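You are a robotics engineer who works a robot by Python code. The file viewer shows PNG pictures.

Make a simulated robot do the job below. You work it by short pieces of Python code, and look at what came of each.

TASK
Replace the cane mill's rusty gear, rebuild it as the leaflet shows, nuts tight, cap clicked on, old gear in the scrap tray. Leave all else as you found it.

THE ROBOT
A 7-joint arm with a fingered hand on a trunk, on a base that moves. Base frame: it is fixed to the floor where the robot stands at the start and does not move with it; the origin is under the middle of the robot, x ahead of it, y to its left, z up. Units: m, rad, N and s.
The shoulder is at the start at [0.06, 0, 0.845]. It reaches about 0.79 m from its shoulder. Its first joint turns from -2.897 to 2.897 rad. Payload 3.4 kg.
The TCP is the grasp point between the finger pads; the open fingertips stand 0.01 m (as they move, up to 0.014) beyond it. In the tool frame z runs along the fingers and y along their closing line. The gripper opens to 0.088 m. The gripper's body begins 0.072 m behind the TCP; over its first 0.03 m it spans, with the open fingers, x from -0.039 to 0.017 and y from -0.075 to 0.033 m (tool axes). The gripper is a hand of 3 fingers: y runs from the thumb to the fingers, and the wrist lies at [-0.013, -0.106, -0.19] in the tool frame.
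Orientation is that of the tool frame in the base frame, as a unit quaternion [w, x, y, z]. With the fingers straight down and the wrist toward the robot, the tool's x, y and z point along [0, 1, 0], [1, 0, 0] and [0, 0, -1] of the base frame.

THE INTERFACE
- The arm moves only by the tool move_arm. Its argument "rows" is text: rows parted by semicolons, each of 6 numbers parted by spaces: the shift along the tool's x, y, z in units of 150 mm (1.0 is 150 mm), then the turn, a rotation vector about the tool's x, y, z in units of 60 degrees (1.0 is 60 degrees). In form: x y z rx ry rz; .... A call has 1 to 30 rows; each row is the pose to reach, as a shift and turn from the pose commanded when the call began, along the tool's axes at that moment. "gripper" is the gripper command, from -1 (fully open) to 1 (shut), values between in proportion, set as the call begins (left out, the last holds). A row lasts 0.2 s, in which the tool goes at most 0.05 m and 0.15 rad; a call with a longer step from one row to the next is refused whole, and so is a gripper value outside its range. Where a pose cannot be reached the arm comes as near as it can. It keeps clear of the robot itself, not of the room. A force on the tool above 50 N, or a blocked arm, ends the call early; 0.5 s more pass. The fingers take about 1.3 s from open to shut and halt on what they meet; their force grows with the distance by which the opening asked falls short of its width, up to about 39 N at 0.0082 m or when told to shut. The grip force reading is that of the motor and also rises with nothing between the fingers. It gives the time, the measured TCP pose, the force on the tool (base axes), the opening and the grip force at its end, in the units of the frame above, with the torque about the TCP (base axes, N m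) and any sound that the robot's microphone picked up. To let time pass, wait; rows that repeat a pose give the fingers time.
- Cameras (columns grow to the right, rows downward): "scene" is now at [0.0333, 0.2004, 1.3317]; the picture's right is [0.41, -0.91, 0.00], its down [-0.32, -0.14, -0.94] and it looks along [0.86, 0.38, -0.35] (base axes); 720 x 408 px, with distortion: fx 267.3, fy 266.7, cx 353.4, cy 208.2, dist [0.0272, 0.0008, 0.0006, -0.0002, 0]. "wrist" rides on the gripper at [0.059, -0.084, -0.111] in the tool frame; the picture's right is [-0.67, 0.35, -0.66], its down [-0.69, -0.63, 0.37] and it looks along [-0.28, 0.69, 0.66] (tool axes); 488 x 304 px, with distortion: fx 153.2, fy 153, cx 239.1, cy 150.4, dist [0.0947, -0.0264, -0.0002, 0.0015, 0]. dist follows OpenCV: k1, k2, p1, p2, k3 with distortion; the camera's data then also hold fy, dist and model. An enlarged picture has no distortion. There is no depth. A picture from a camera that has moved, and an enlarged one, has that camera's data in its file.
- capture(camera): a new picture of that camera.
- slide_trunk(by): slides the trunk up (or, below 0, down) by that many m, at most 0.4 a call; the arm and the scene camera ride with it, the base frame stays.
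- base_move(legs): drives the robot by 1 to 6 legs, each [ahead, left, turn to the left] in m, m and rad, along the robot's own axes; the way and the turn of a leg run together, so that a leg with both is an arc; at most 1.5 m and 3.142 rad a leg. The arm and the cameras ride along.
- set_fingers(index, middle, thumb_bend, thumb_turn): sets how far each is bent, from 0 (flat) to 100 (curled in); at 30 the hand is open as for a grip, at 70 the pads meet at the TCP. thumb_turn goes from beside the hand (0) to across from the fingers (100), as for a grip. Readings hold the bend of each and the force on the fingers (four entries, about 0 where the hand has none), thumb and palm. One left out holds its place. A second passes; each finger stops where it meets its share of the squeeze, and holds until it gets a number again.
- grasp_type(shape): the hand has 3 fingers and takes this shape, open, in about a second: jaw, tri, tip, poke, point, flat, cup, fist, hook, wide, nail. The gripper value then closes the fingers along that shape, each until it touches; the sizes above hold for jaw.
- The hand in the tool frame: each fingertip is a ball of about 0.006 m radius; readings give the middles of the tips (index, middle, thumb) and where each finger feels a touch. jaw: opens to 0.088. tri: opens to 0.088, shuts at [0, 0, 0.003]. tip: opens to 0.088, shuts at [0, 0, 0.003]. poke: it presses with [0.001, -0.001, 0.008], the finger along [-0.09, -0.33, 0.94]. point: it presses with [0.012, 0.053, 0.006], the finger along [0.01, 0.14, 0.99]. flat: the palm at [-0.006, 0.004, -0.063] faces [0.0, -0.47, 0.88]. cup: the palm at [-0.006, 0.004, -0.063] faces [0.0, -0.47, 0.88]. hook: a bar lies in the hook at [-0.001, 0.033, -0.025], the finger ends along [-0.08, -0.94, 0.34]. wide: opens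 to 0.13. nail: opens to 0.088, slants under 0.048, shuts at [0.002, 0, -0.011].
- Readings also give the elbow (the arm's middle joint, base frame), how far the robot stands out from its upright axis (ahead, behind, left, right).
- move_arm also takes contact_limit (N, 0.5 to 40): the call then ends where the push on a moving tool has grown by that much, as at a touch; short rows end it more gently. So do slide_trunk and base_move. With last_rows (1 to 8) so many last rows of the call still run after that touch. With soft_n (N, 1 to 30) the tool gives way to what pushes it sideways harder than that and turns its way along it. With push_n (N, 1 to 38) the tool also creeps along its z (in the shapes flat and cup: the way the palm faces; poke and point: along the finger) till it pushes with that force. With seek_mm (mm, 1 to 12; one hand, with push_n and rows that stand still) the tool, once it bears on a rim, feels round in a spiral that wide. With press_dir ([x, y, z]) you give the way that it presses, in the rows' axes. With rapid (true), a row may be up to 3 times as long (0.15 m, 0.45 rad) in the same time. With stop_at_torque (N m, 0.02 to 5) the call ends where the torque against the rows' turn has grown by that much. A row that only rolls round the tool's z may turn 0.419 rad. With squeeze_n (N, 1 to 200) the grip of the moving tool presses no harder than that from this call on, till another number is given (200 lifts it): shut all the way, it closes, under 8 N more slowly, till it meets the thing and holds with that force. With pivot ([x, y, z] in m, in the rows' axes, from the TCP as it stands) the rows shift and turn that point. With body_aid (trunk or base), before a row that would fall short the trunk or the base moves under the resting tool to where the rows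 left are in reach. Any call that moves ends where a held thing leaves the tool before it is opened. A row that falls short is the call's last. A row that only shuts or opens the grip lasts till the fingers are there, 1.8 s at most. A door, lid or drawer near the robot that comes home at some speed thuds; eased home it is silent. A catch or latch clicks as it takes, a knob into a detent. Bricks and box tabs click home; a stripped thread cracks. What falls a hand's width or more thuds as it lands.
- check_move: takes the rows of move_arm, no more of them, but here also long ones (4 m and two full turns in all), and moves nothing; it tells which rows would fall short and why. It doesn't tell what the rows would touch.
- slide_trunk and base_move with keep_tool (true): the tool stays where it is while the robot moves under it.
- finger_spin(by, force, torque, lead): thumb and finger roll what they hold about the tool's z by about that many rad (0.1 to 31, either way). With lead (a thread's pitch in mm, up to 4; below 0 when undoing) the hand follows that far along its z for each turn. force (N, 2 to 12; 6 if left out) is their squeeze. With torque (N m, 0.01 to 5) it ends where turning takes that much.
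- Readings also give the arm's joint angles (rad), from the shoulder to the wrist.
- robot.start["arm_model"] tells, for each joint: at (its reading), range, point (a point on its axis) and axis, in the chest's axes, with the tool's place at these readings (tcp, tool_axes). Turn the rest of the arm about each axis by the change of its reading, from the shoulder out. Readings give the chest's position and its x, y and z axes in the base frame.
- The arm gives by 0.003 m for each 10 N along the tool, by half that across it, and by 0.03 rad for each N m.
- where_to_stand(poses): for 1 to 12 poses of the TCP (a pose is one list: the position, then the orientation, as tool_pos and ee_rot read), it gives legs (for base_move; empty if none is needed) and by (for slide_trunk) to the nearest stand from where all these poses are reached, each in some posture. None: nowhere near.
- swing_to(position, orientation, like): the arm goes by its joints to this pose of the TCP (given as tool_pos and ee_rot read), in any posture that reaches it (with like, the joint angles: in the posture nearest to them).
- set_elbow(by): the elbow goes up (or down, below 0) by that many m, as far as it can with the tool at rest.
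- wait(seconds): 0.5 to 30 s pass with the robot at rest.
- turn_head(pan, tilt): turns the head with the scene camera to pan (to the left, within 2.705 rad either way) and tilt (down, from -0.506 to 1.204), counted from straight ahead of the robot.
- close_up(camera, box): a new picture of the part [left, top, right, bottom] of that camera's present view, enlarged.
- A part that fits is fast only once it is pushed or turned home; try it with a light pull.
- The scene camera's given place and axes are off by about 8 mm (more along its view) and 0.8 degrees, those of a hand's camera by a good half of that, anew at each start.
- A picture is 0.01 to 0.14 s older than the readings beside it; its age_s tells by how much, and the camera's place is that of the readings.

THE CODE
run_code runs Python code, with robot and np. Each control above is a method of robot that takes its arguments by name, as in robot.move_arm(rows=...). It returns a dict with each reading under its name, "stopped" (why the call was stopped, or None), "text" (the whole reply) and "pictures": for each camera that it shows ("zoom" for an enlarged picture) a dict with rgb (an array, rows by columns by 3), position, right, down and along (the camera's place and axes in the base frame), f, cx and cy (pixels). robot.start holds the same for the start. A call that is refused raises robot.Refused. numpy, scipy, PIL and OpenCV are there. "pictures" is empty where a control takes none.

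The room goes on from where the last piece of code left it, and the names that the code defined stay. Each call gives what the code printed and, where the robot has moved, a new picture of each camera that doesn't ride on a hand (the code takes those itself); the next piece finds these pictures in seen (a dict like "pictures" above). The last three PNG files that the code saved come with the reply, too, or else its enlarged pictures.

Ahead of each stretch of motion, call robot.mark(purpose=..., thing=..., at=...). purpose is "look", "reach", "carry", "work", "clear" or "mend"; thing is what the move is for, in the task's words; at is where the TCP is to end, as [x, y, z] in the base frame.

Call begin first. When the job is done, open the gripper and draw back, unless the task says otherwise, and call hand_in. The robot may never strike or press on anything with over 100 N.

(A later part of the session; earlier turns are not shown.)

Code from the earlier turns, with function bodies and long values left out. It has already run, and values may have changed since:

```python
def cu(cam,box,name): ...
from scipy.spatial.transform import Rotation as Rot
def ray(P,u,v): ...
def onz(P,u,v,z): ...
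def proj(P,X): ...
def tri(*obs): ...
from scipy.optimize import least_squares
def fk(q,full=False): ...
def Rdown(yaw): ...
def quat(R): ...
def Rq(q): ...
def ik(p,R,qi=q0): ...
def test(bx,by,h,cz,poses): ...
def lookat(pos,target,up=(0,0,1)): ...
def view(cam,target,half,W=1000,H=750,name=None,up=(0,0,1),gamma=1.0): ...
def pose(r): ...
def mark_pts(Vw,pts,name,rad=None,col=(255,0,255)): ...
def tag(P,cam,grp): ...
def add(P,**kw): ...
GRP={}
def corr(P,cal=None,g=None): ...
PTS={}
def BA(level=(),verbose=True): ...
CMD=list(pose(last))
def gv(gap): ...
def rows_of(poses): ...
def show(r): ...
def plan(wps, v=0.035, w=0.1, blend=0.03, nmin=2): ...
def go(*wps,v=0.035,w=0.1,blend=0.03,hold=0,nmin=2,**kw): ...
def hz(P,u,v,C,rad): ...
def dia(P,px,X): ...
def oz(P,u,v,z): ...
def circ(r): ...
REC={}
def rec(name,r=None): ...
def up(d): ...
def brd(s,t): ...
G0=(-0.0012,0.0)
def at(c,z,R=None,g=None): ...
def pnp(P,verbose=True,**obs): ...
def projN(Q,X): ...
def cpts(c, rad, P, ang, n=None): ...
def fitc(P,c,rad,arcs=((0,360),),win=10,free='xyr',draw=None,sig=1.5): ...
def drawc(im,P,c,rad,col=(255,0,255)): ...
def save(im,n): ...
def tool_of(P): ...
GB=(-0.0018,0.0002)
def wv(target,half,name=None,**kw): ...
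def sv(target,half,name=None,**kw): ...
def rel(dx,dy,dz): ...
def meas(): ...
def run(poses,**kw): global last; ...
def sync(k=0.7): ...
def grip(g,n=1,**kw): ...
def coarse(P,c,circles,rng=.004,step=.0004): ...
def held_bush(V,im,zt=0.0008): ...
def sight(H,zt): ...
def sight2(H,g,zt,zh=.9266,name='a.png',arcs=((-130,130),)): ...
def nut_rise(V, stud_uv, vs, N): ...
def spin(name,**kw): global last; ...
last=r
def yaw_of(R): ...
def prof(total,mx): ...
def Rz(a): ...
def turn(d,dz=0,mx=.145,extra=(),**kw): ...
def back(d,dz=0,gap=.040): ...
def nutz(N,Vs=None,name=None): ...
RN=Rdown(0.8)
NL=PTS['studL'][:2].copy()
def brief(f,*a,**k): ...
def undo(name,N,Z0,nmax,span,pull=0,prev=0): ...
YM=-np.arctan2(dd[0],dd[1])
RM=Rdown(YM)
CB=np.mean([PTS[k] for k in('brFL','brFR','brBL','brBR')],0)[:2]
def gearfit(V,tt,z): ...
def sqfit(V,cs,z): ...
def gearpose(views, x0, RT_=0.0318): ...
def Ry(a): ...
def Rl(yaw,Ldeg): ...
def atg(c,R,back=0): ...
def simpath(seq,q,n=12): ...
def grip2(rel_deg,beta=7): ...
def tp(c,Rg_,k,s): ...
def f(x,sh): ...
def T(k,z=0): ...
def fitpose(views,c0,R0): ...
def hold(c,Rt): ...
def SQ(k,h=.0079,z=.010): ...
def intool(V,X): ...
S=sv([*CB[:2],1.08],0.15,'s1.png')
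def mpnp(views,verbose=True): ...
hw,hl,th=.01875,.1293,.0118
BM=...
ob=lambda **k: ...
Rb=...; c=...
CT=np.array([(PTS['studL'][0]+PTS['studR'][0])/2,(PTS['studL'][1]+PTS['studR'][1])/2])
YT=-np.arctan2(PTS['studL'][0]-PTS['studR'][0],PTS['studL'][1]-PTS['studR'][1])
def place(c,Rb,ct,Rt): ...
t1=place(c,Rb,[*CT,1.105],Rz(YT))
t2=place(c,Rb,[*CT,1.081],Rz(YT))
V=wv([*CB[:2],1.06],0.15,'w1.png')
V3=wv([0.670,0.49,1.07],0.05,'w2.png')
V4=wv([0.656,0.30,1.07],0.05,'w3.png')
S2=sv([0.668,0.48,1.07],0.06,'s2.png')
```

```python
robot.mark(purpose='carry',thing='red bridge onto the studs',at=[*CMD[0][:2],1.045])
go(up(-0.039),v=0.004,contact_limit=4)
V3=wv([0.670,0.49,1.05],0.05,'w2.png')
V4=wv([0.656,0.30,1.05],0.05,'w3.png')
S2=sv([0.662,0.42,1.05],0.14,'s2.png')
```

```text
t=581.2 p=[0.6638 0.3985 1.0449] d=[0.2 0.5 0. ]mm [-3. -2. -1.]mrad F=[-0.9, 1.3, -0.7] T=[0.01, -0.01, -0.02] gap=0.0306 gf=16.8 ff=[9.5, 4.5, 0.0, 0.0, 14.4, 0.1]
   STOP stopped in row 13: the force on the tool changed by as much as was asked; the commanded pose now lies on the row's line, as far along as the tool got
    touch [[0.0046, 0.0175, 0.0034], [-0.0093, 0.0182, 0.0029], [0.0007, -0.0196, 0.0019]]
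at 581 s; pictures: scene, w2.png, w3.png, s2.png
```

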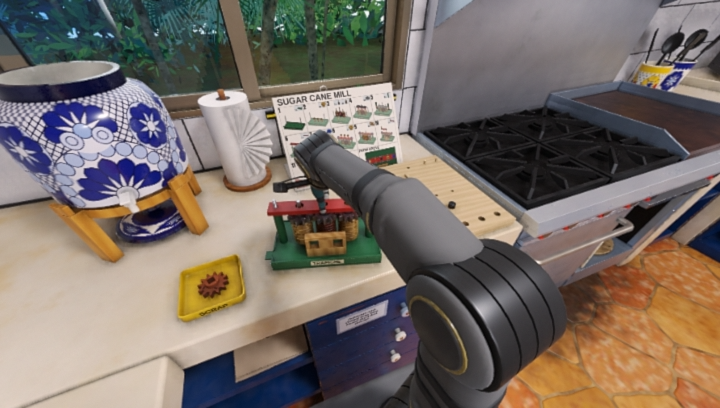

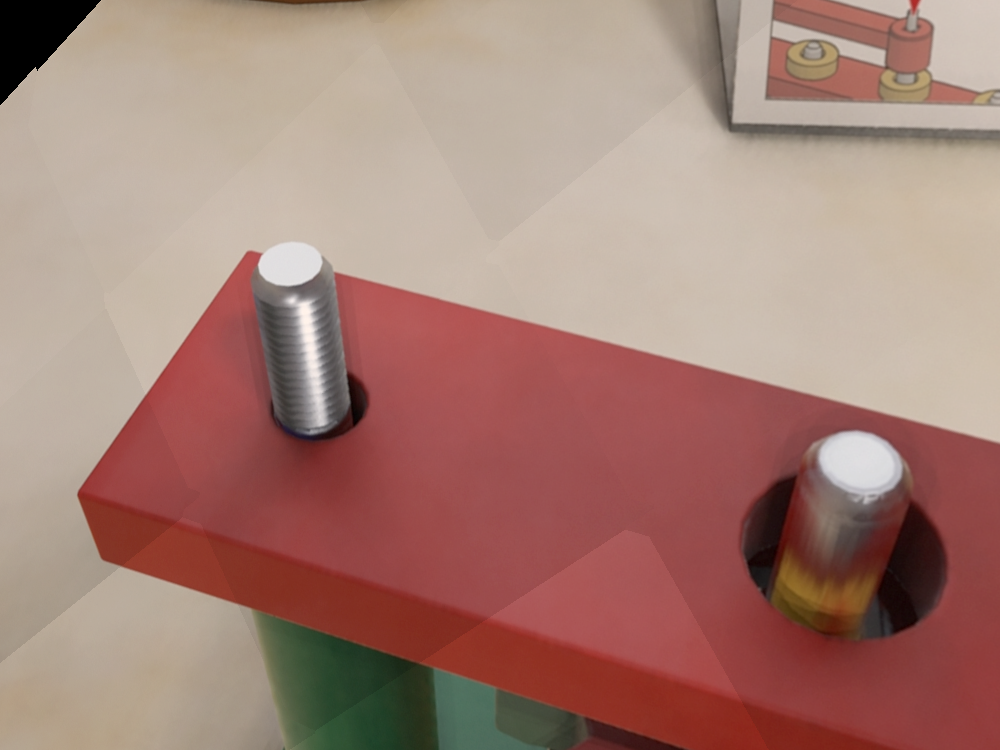

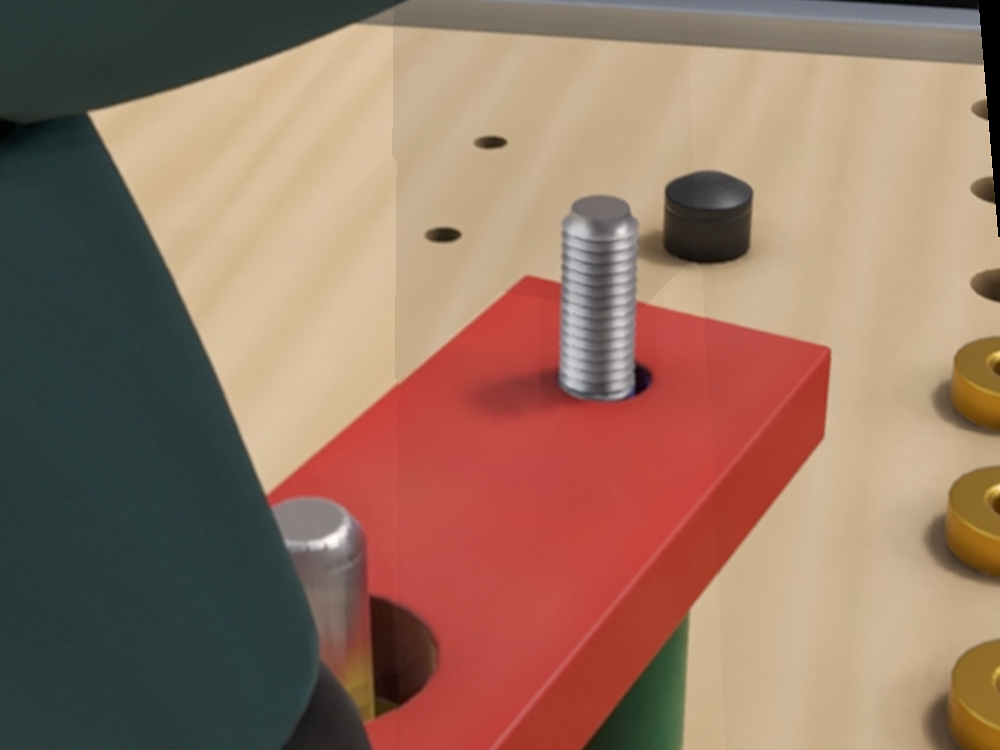

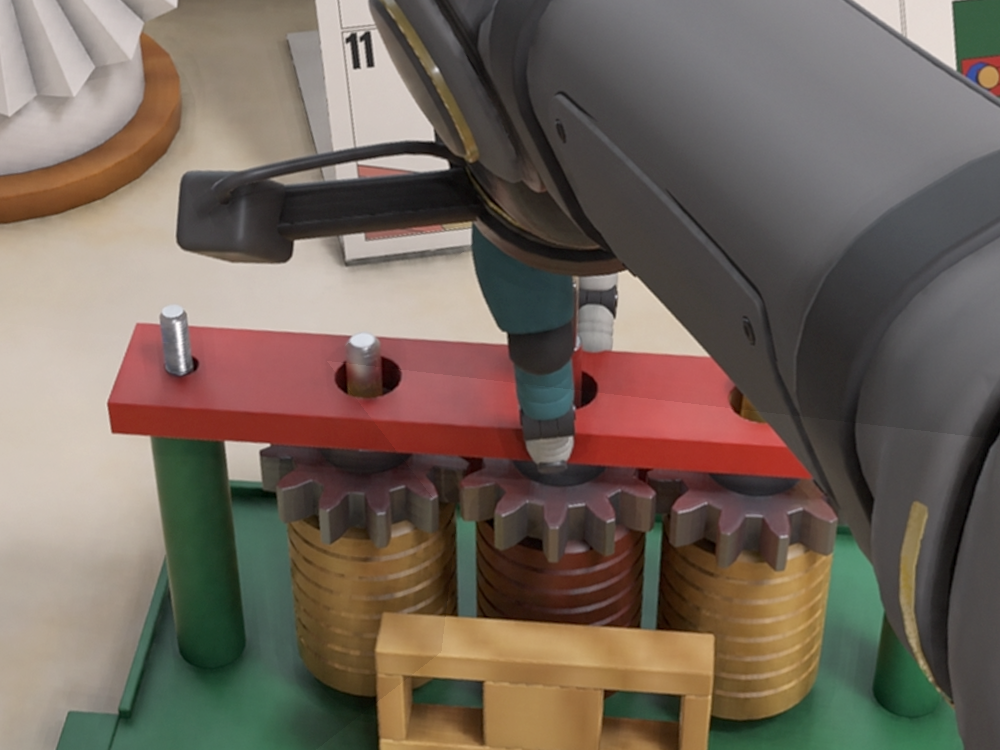

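```python
go((CMD[0]+[0.0003,0.0007,0],Rz(0.003)@CMD[1]),v=0.002)
robot.mark(purpose='clear',thing='red bridge',at=[*CMD[0][:2],1.125])
grip(gv(0.05),3)
V3=wv([0.670,0.49,1.05],0.05,'w2.png')
V4=wv([0.656,0.30,1.05],0.05,'w3.png')
print(RN,G0,GB, yaw_of(RN))
for k in ['nutR_park','nutL_park']: print(k,REC[k]['p'],REC[k]['cmd'][0],REC[k]['r']['touch'],REC[k]['r']['finger_gap'],REC[k]['c'])
```

```text
t=581.8 p=[0.6639 0.3987 1.0448] d=[ 0.   0.  -0.1]mm [-3. -3. -5.]mrad F=[-0.7, 0.7, 0.1] T=[0.03, 0.06, -0.05] gap=0.0311 gf=16.5 ff=[9.4, 4.6, 0.1, 0.0, 14.5, 0.0]
    touch [[0.0045, 0.0186, 0.0031], [-0.0095, 0.0176, 0.002], [0.0003, -0.0202, 0.0025]]
t=583.5 p=[0.6645 0.3983 1.044 ] d=[ 0.6 -0.4 -0.9]mm [-2. -5. -4.]mrad F=[-0.16, 0.16, 0.25] T=[0.03, 0.03, 0.02] gap=0.0479 gf=0.0 ff=[0.0, 0.1, 0.0, 0.0, 0.0, 0.0]
[[-0.7174  0.6967  0.    ]
 [ 0.6967  0.7174  0.    ]
 [ 0.      0.     -1.    ]] (-0.0012, 0.0) (-0.0018, 0.0002) 0.7999999999999999
nutR_park [0.7412 0.1945 0.9401] [0.742  0.195  0.9399] [[0.0035, 0.0131, 0.0028], [-0.0064, 0.0125, 0.0033], [-0.0017, -0.0136, 0.0015]] 0.0238 [-0.0007  0.0001]
nutL_park [0.6905 0.1657 0.9403] [0.69   0.165  0.9407] [[0.0059, 0.013, 0.0047], [-0.0081, 0.0111, 0.0031], [0.0002, -0.0156, 0.0017]] 0.0199 [ 0.0006 -0.0008]
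at 584 s; pictures: scene, w2.png, w3.png
```

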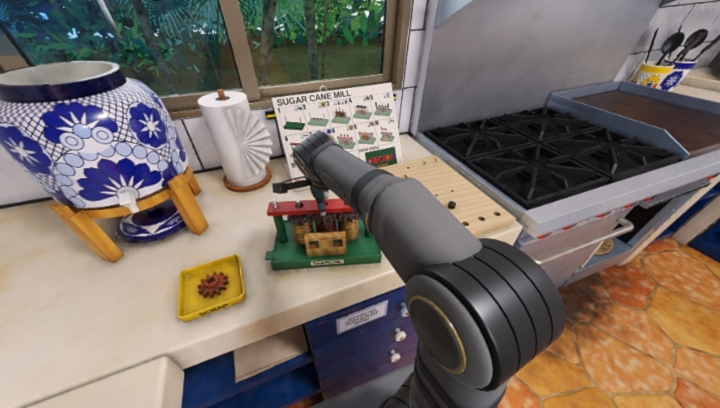

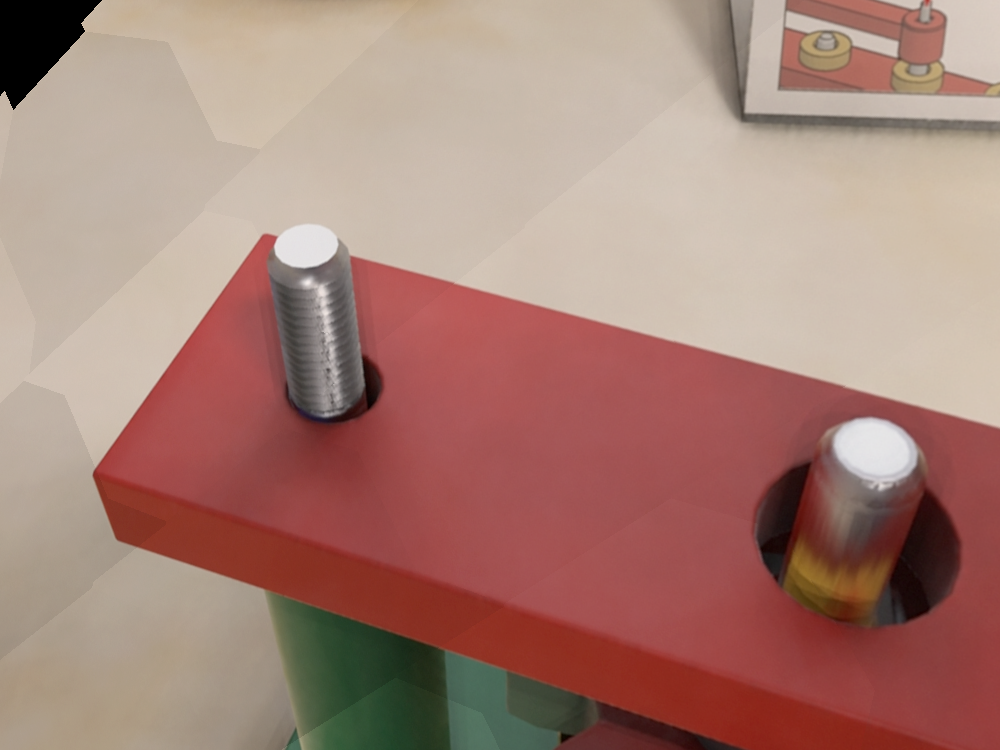

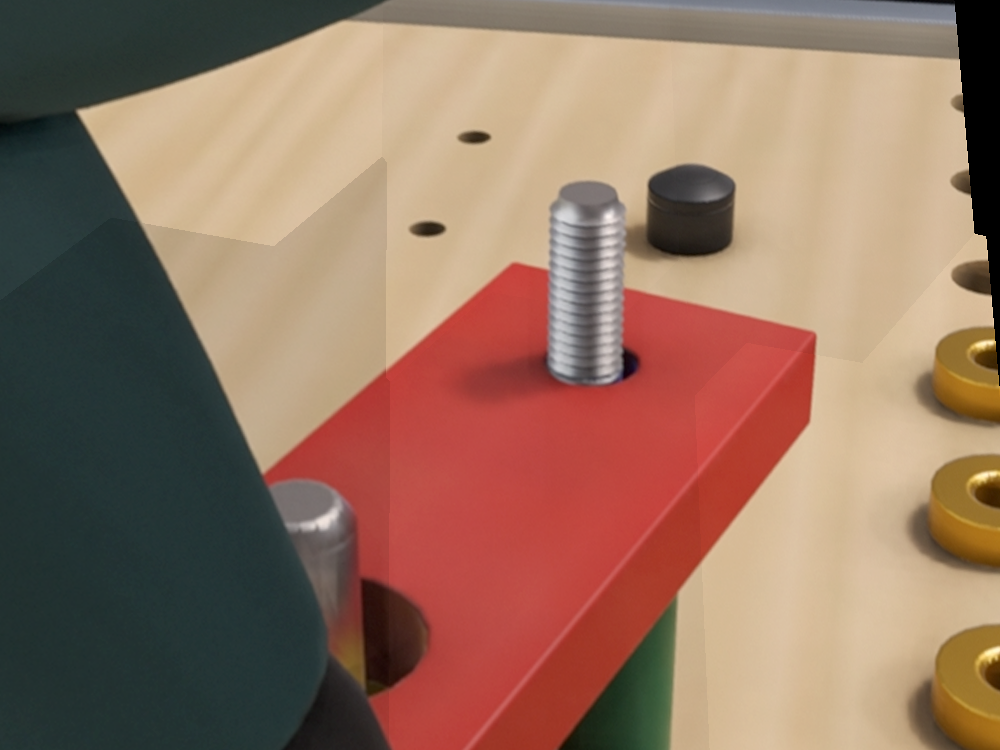

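```python
R0_=Rdown(-0.02)
robot.mark(purpose='reach',thing='blue nut',at=[0.71,0.165,0.94])
go((CMD[0]+[0,0,0.08],RM),(np.array([0.70,0.22,1.12]),R0_),(np.array([0.71,0.165,1.05]),R0_),(np.array([0.71,0.165,0.985]),R0_),v=0.04,blend=0.03)
V=wv([0.72,0.175,0.94],0.06,'w1.png')
S=sv([0.66,0.25,1.03],0.12,'s1.png')
```

```text
t=586.9 p=[0.709  0.1644 0.9869] d=[-1.  -0.6  1.9]mm [ 0. -4. -1.]mrad F=[0.0, 0.4, 0.1] T=[0.01, -0.02, 0.01] gap=0.0479 gf=0.1 ff=[0.0, 0.1, 0.0, 0.0, 0.0, 0.0]
at 587 s; pictures: scene, w1.png, s1.png
```

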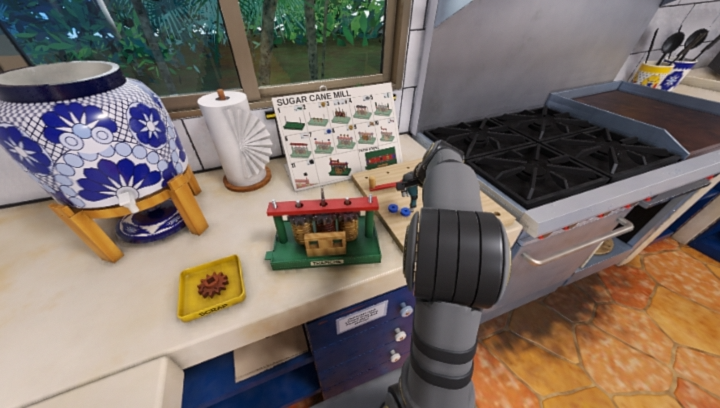

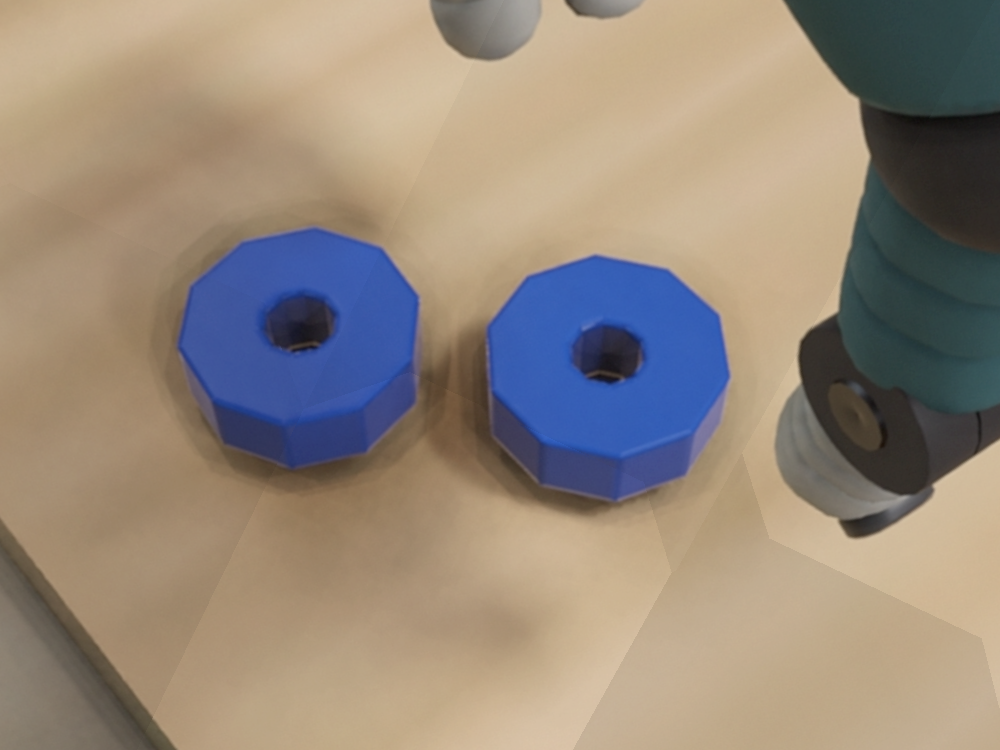

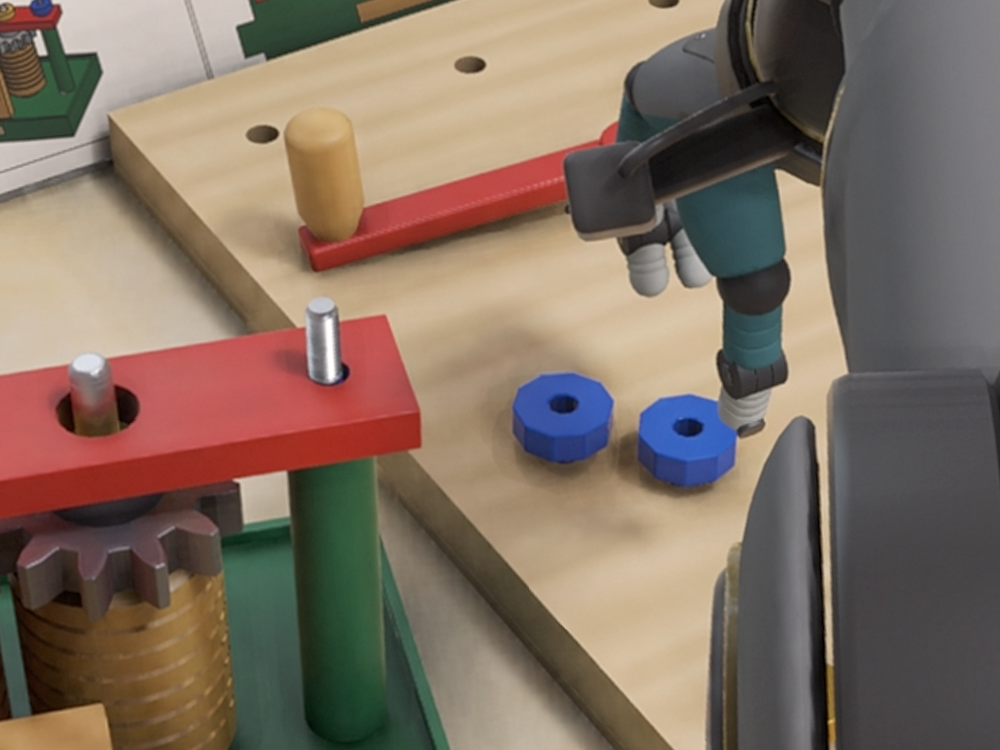

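```python
print(tri((corr(V),301,321),(corr(S),563,404)),tri((corr(V),608,351),(corr(S),688,428)))
zt=0.9426
vs1=[(314,227),(383,247),(419,297),(414,357),(364,407),(288,422),(215,401),(179,346),(189,286),(241,241)]
vs2=[(596,255),(667,268),(719,314),(729,375),(696,429),(621,455),(541,444),(490,393),(486,330),(526,276)]
for vs in (vs1,vs2):
    X=np.array([oz(V,u,v,zt) for u,v in vs]);c=X.mean(0);a=np.arctan2(X[:,1]-c[1],X[:,0]-c[0])
    print(c,np.linalg.norm(X-c,axis=1).mean(),np.degrees(np.angle(np.exp(10j*a).mean())/10))
print(tool_of(V)[0],CMD[0],last["joints allow a turn about the tool's z of"])
print(oz(S,563,404,zt),oz(S,688,428,zt))
```

```text
(array([0.742 , 0.1942, 0.9405]), [0.0012, 0.0012]) (array([0.7184, 0.1641, 0.9431]), [0.0013, 0.0013])
[0.7398 0.1936 0.9426] 0.014887494559000241 6.002010946008905
[0.7187 0.1627 0.9426] 0.014917156214935032 13.227793772327963
[0.7088 0.1637 0.9865] [0.71  0.165 0.985] [2.269, -1.745]
[0.7404 0.196  0.9426] [0.7187 0.1654 0.9426]
at 587 s; pictures: none, as the robot has not moved
```

```python
Rn=Rdown(-0.084)
robot.mark(purpose='reach',thing='blue nut',at=[0.7198,0.1652,0.9398])
go((np.array([0.7198,0.1652,0.962]),Rn),(np.array([0.7198,0.1652,0.9398]),Rn),v=0.013,blend=0.012,gripper=gv(0.043),contact_limit=4)
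V=wv([0.72,0.165,0.94],0.04,'w1.png')
print(last['fingertips'])
```

```text
t=589.2 p=[0.7192 0.1639 0.9399] d=[-0.6 -1.3  0.1]mm [-1. -6.  2.]mrad F=[0.5, 0.5, 1.1] T=[-0.03, 0.06, 0.02] gap=0.0425 gf=0.1 ff=[0.1, 0.1, 0.0, 0.0, 0.0, 0.0]
[[0.0042, 0.0279, 0.0031], [-0.0094, 0.0268, 0.002], [0.0003, -0.0277, 0.0033]]
at 589 s; pictures: scene, w1.png
```

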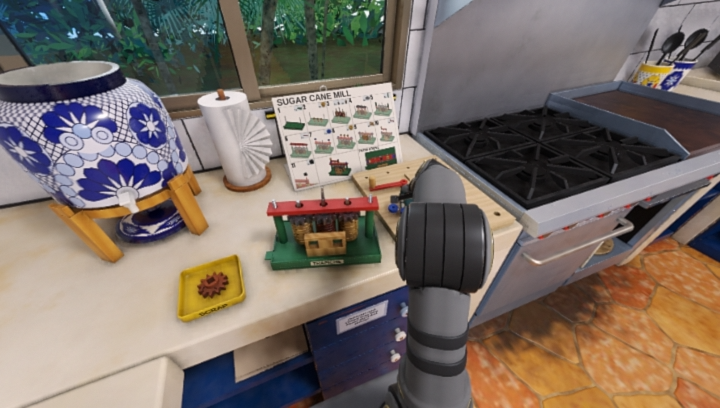

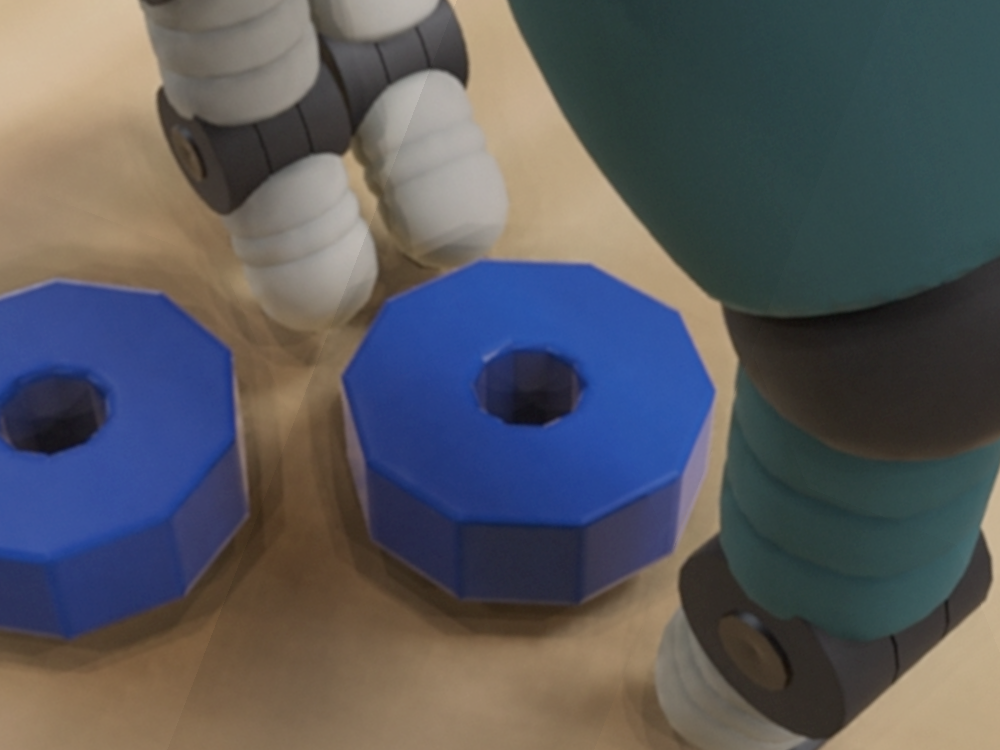

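```python
def decfit(V,vs,verbose=True):
    # top-face vertices of a held nut, in order round it -> pose in the tool frame
    p,R=tool_of(V);best=None
    for sgn in (1,-1):
      for a0 in np.arange(0,360,36):
        pass
    X=np.array([oz(V,u,v,p[2]+.0025) for u,v in vs]);c=X.mean(0)
    return X,c
c=oz(V,529,386,0.9426);print(intool(V,c))
if abs(intool(V,c)[0]+0.0012)<0.002:
    grip(1,1,squeeze_n=10)
    V=wv(CMD[0],0.04,'w1.png')
```

```text
[ 0.0008 -0.0005 -0.0032]
at 589 s; pictures: none, as the robot has not moved
```

```python
t=(CMD[0]+CMD[1]@[0.0017,0,0],CMD[1])
run([t,t],gripper=1,squeeze_n=10)
V=wv(CMD[0],0.04,'w1.png')
```

```text
t=590.3 p=[0.7195 0.1668 0.9394] d=[-0.5 -0.1 -0.4]mm [ 0. -6.  2.]mrad F=[0.4, 0.0, 0.0] T=[0.01, 0.01, 0.01] gap=0.0225 gf=3.2 ff=[0.7, 1.5, 0.0, 0.0, 2.0, 0.0]
    touch [[0.0024, 0.0124, 0.0026], [-0.0082, 0.0127, 0.0041], [-0.001, -0.0146, 0.0026]]
at 590 s; pictures: scene, w1.png
```

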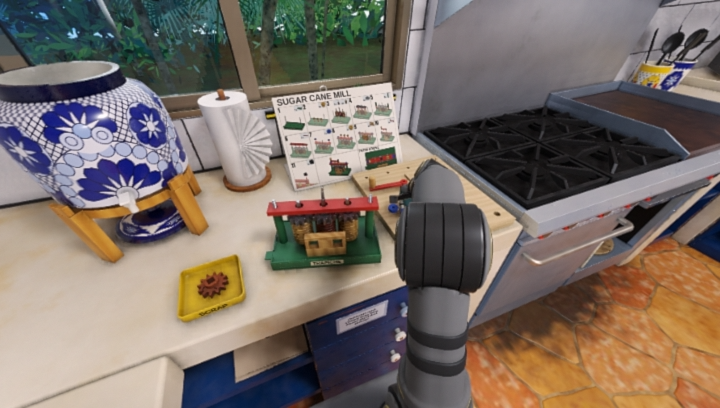

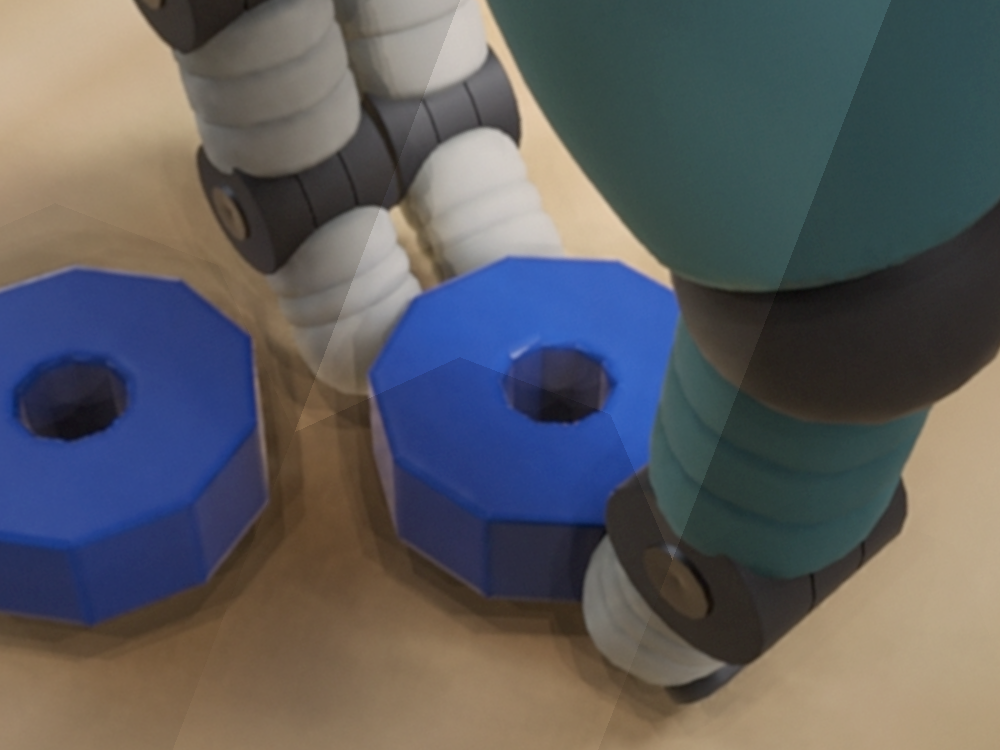

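```python
robot.mark(purpose='carry',thing='blue nut to the left stud',at=[NL[0],NL[1],1.065])
r=grip(1,1,squeeze_n=10)
if r['gripper_force']>7 and 0.018<r['finger_gap']<0.029:
    V=wv(CMD[0],0.04,'w0.png')
    tg=at(NL,1.086,Rdown(1.8),(-0.001,-0.0005))
    go(up(0.06),(np.array([0.715,0.20,1.10]),Rdown(0.25)),(np.array([0.69,0.36,1.135]),Rdown(1.05)),(tg[0]+[0,0,0.035],tg[1]),tg,v=0.04,w=0.125,blend=0.03)
    V=wv([*NL,1.072],0.04,'w1.png')
    S=sv([*NL,1.072],0.04,'s1.png')
```

```text
t=590.8 p=[0.7194 0.1668 0.9392] d=[-0.5 -0.1 -0.6]mm [ 0. -6.  2.]mrad F=[0.09, -0.08, -0.5] T=[0.02, -0.04, -0.01] gap=0.0234 gf=7.6 ff=[3.4, 3.1, 0.0, 0.0, 6.4, 0.0]
    touch [[0.0039, 0.0125, 0.0036], [-0.0083, 0.0133, 0.0027], [-0.001, -0.0141, 0.0017]]
t=596.1 p=[0.6696 0.5097 1.0847] d=[ 0.2  0.4 -1.3]mm [-3. -2. -1.]mrad F=[-0.5, -0.7, -0.1] T=[0.03, 0.01, 0.0] gap=0.0212 gf=6.9 ff=[5.1, 3.9, 0.0, 0.0, 8.2, 0.1]
    touch [[0.0039, 0.0111, 0.0025], [-0.0073, 0.0134, 0.0044], [0.0005, -0.0148, 0.0028]]
at 596 s; pictures: scene, w0.png, w1.png, s1.png
```

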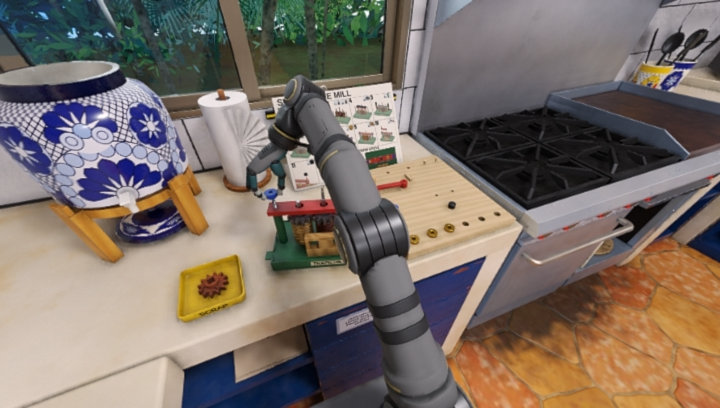

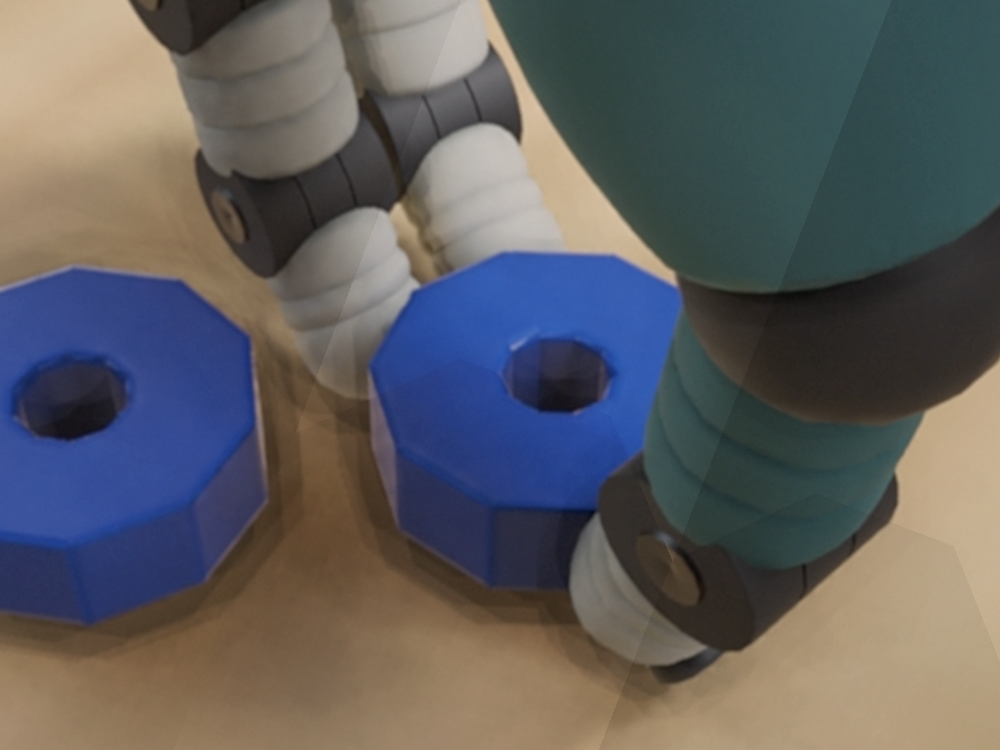

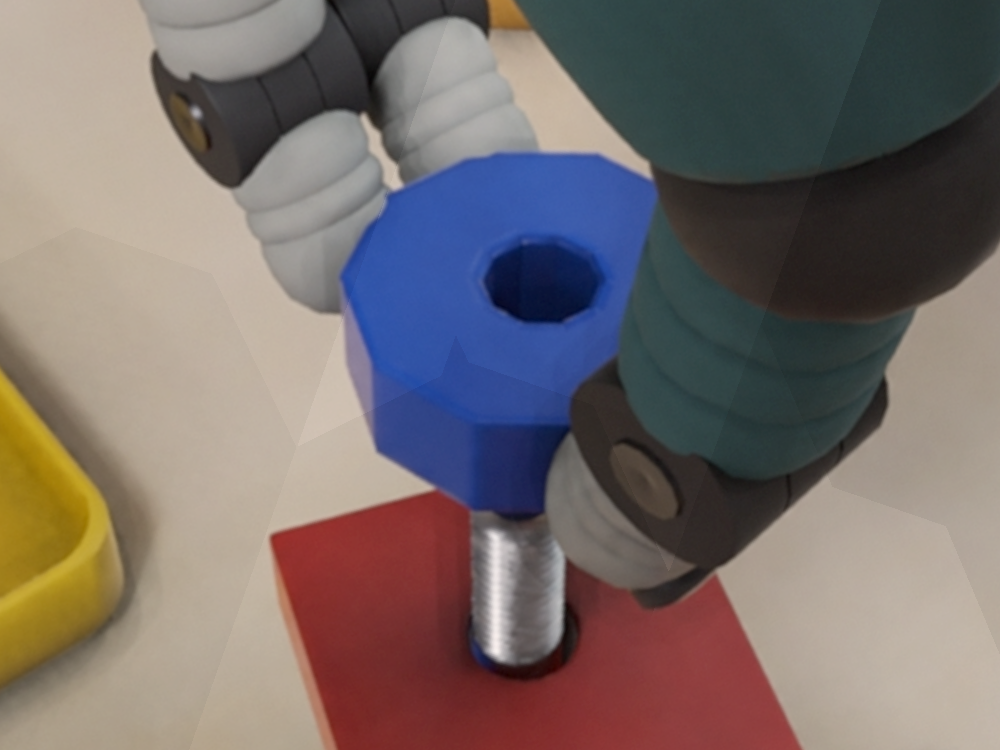

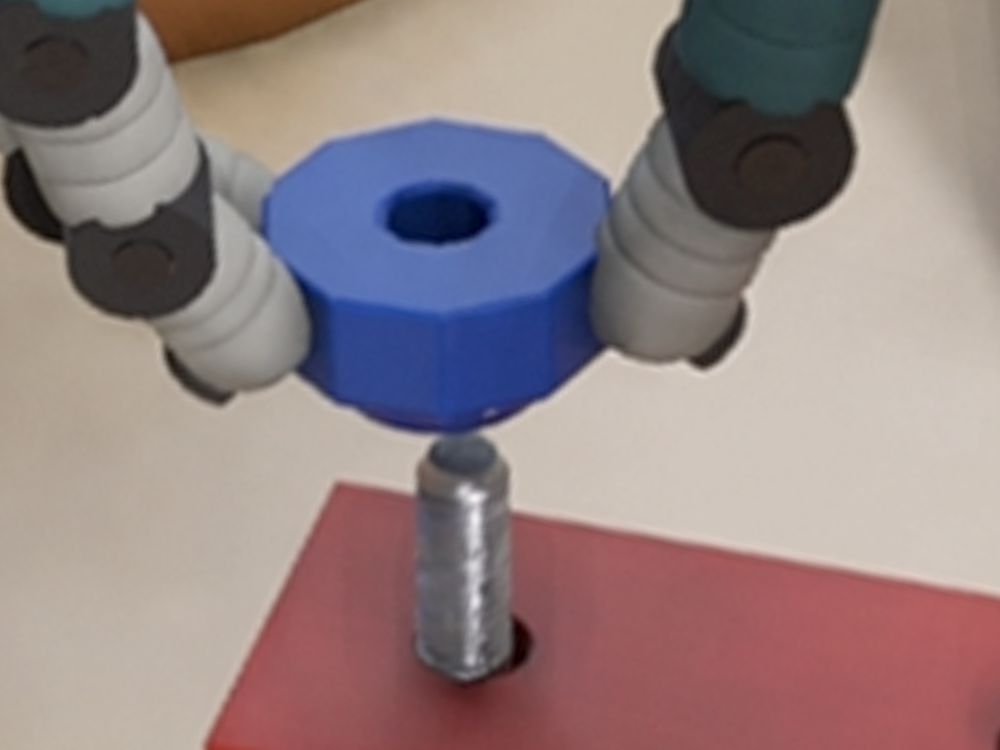

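```python
def nutfit(views,c0,ph0,R0=None):
    M=[np.array([.0149*np.cos(a),.0149*np.sin(a),z]) for z in (0,-.010) for a in np.radians(np.arange(0,360,36))]
    R=Rz(ph0) if R0 is None else R0;c=np.array(c0,float)
    for it in range(2):
        vv=[]
        for P,hole,tops,bots in views:
            Q=corr(P);uv=projN(Q,c+np.array(M)@R.T);d=np.array(hole)-proj(Q,c);o=[(np.zeros(3),hole)]
            for pts,sl in ((tops,slice(0,10)),(bots,slice(10,20))):
                for q in pts:
                    k=np.argmin(np.linalg.norm(uv[sl]+d-q,axis=1));o.append((M[sl][k],q))
            vv.append((P,o))
        (c,R),txt=brief(fitpose,vv,c,R)
    print(txt);return c,R
c,Rb=nutfit([(S,(436,211),[(435,119),(543,133),(609,186),(549,290),(441,313),(331,298),(329,140)],[(443,415),(337,403),(551,396)]),
             (V,(541,278),[(498,153),(598,154),(388,196),(341,277),(376,367),(474,423)],[(377,451),(474,509)])],[*NL,1.088],np.radians(10))
st=tri((corr(S),464,452),(corr(V),*proj(corr(V),[*NL,1.065])))
print('stud in S at z',oz(S,464,452,1.0648),'stud axis in V: bottom',oz(V,518,640,1.045),'S bottom',oz(S,465,655,1.045), proj(corr(V),[*NL,1.045]),proj(corr(V),[*NL,1.058]),proj(corr(S),[*NL,1.0648]),proj(corr(S),[*NL,1.045]))
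print('nut bottom',c+Rb@[0,0,-.016],'in tool',intool(V,c),tool_of(V)[0])
```

```text
centre [0.6731 0.5111 1.0858] normal [0.0135 0.0571 0.9983] yaw 13.15 res [5.2 3.3 2.8 2.6 4.7 5.5 5.7 4.2 6.2 5.3 4.6 5.3 5.7 4.8 3.8 4.9 6.6 7.1 5.  5.9] sd [ 0.1  0.1  0.1 10.5  9.4  6.4]

stud in S at z [0.6708 0.5092 1.0648] stud axis in V: bottom [0.6685 0.5043 1.045 ] S bottom [0.6689 0.5088 1.045 ] [518.9366 591.094 ] [519.6639 505.5524] [465.283 455.558] [466.5152 643.7066]
nut bottom [0.6729 0.5102 1.0698] in tool [-0.0042  0.001  -0.0017] [0.6692 0.5091 1.084 ]
at 596 s; pictures: none, as the robot has not moved
```

```python
S2=sv([0.668,0.485,1.05],0.06,'s2.png')
V2=wv([0.668,0.49,1.05],0.07,'w2.png')
```

```text
at 596 s; pictures: s2.png, w2.png
```

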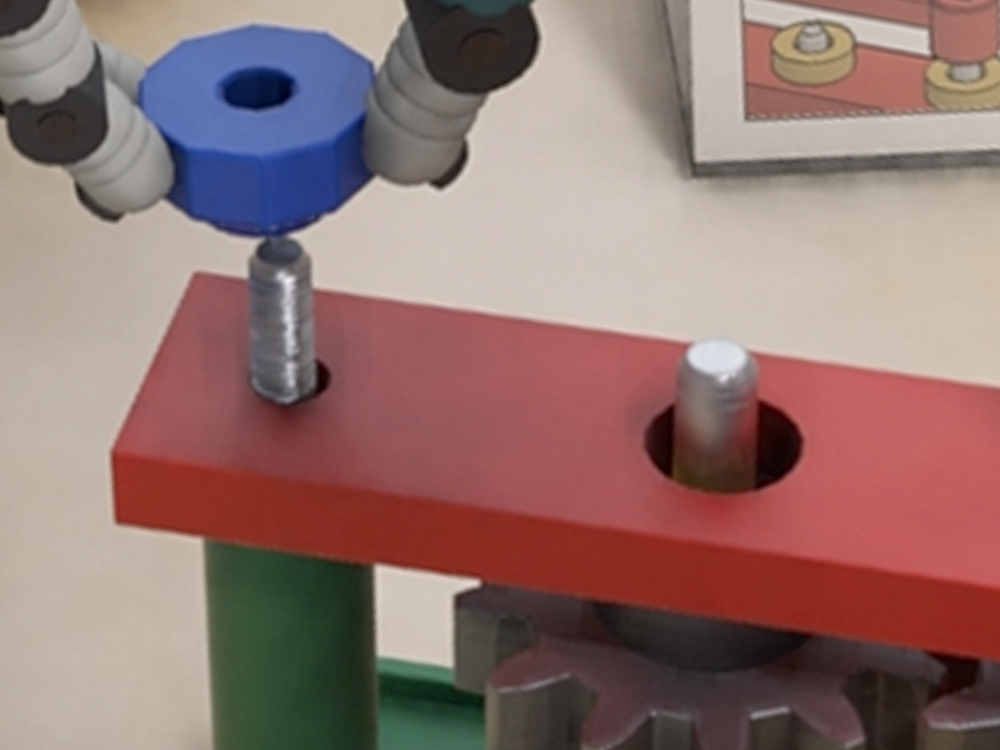

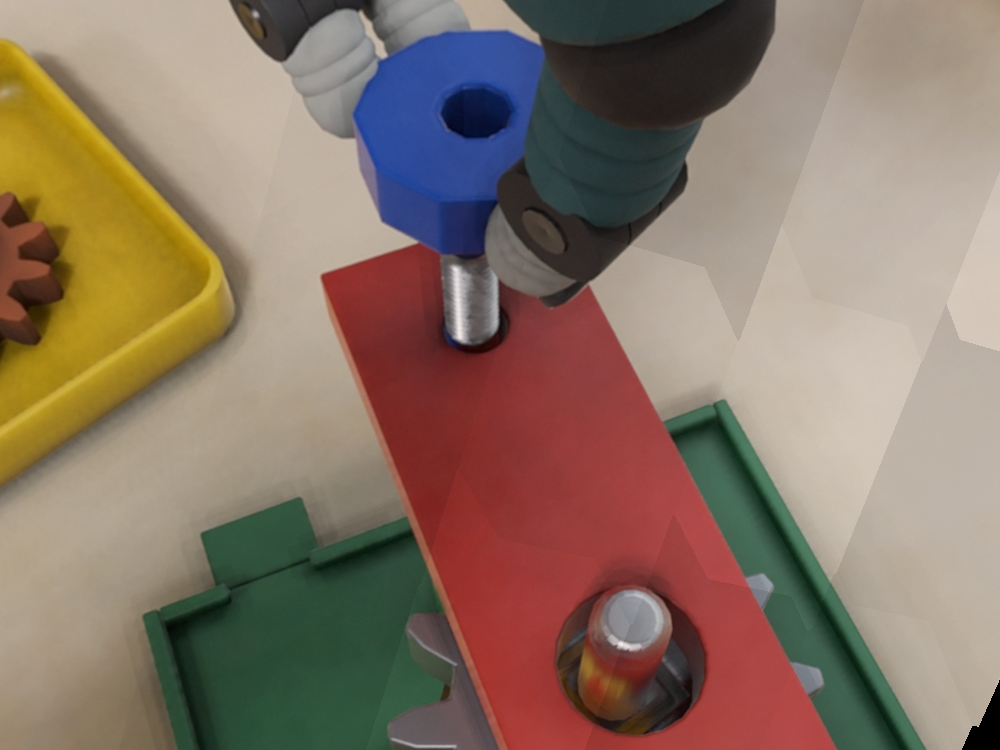

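```python
PTS['brFL']=oz(S2,111,452,1.0447);PTS['brBL']=oz(S2,195,271,1.0447);PTS['hL']=oz(S2,724,443,1.0447);PTS['studLb']=np.array([*PTS['studL'][:2],1.0447])
print(PTS['brFL'],PTS['brBL'],PTS['hL'],oz(S2,718,357,1.0582),PTS['shL'],oz(S2,280,251,1.0648))
mpnp([(V2,dict(brFL=(321,275),hL=(631,659),shL=(633,617))),(V,dict(brFL=(272,537),studLb=(518,630)))])
c,Rb=nutfit([(S,(436,211),[(435,119),(543,133),(609,186),(549,290),(441,313),(331,298),(329,140)],[(443,415),(337,403),(551,396)]),
             (V,(541,278),[(498,153),(598,154),(388,196),(341,277),(376,367),(474,423)],[(377,451),(474,509)])],[*NL,1.088],np.radians(10))
print('nut bottom',c+Rb@[0,0,-.016],'in tool',intool(V,c),tool_of(V)[0],tool_of(V)[1].T@Rb[:,2])
```

```text
[0.653  0.5274 1.0447] [0.6904 0.5248 1.0447] [0.6666 0.4536 1.0447] [0.6664 0.4546 1.0582] [0.6671 0.4548 1.0582] [0.6703 0.5091 1.0648]
pnp [ 1.   2.2  1.2  3.2 -1.1  1.7] res [-0.1  0.6 -1.1  0.2  1.6 -1.  -0.4 -0.1  0.  -0.5]
centre [0.6733 0.5118 1.0869] normal [0.0468 0.0241 0.9986] yaw 12.89 res [1.  0.5 0.2 1.6 0.7 0.5 0.4 0.6 1.  1.  0.2 0.8 3.4 0.9 0.1 1.  1.4 1.1 0.2 0.4] sd [ 0.1  0.1  0.1 10.6  9.2  6.3]

nut bottom [0.6726 0.5114 1.0709] in tool [-0.0031 -0.0006 -0.0013] [0.6702 0.5117 1.0856] [-0.0544  0.0125 -0.9985]
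at 596 s; pictures: none, as the robot has not moved
```

```python
def level(Rb):
    n=Rb[:,2];ax=np.cross(n,[0,0,1]);return Rot.from_rotvec(ax/np.linalg.norm(ax)*np.arcsin(np.linalg.norm(ax))).as_matrix()@Rb
SL=PTS['studL'][:2];SR=PTS['studR'][:2]
Rt=level(Rb)
t1=place(c,Rb,[*SL,1.084],Rt);t2=place(c,Rb,[*SL,1.0635],Rt)
go(t1,v=0.003,w=0.03)
go(t2,v=0.003,contact_limit=2.5)
V=wv([*NL,1.06],0.04,'w1.png')
S=sv([*NL,1.06],0.04,'s1.png')
```

```text
t=597.2 p=[0.6677 0.5068 1.0821] d=[ 1.1 -0.  -0.8]mm [-1. -2. -2.]mrad F=[1.2, 0.6, -0.4] T=[0.01, 0.01, 0.02] gap=0.0217 gf=7.3 ff=[3.1, 3.7, 0.0, 0.0, 6.5, 0.0]
    touch [[0.0041, 0.0113, 0.0033], [-0.0082, 0.0123, 0.0027], [0.0001, -0.0141, 0.0026]]
t=599.7 p=[0.6674 0.5078 1.0641] d=[ 0.8  1.  -0. ]mm [-1. -2. -4.]mrad F=[-1.7, 1.7, 0.4] T=[0.01, -0.02, -0.02] gap=0.0222 gf=8.6 ff=[5.2, 4.2, 0.0, 0.1, 7.7, 0.0]
   STOP stopped in row 9: the force on the tool changed by as much as was asked; the commanded pose now lies on the row's line, as far along as the tool got
    touch [[0.0036, 0.0129, 0.0037], [-0.0076, 0.0143, 0.0027], [0.0005, -0.0135, 0.0022]]
at 600 s; pictures: scene, w1.png, s1.png
```

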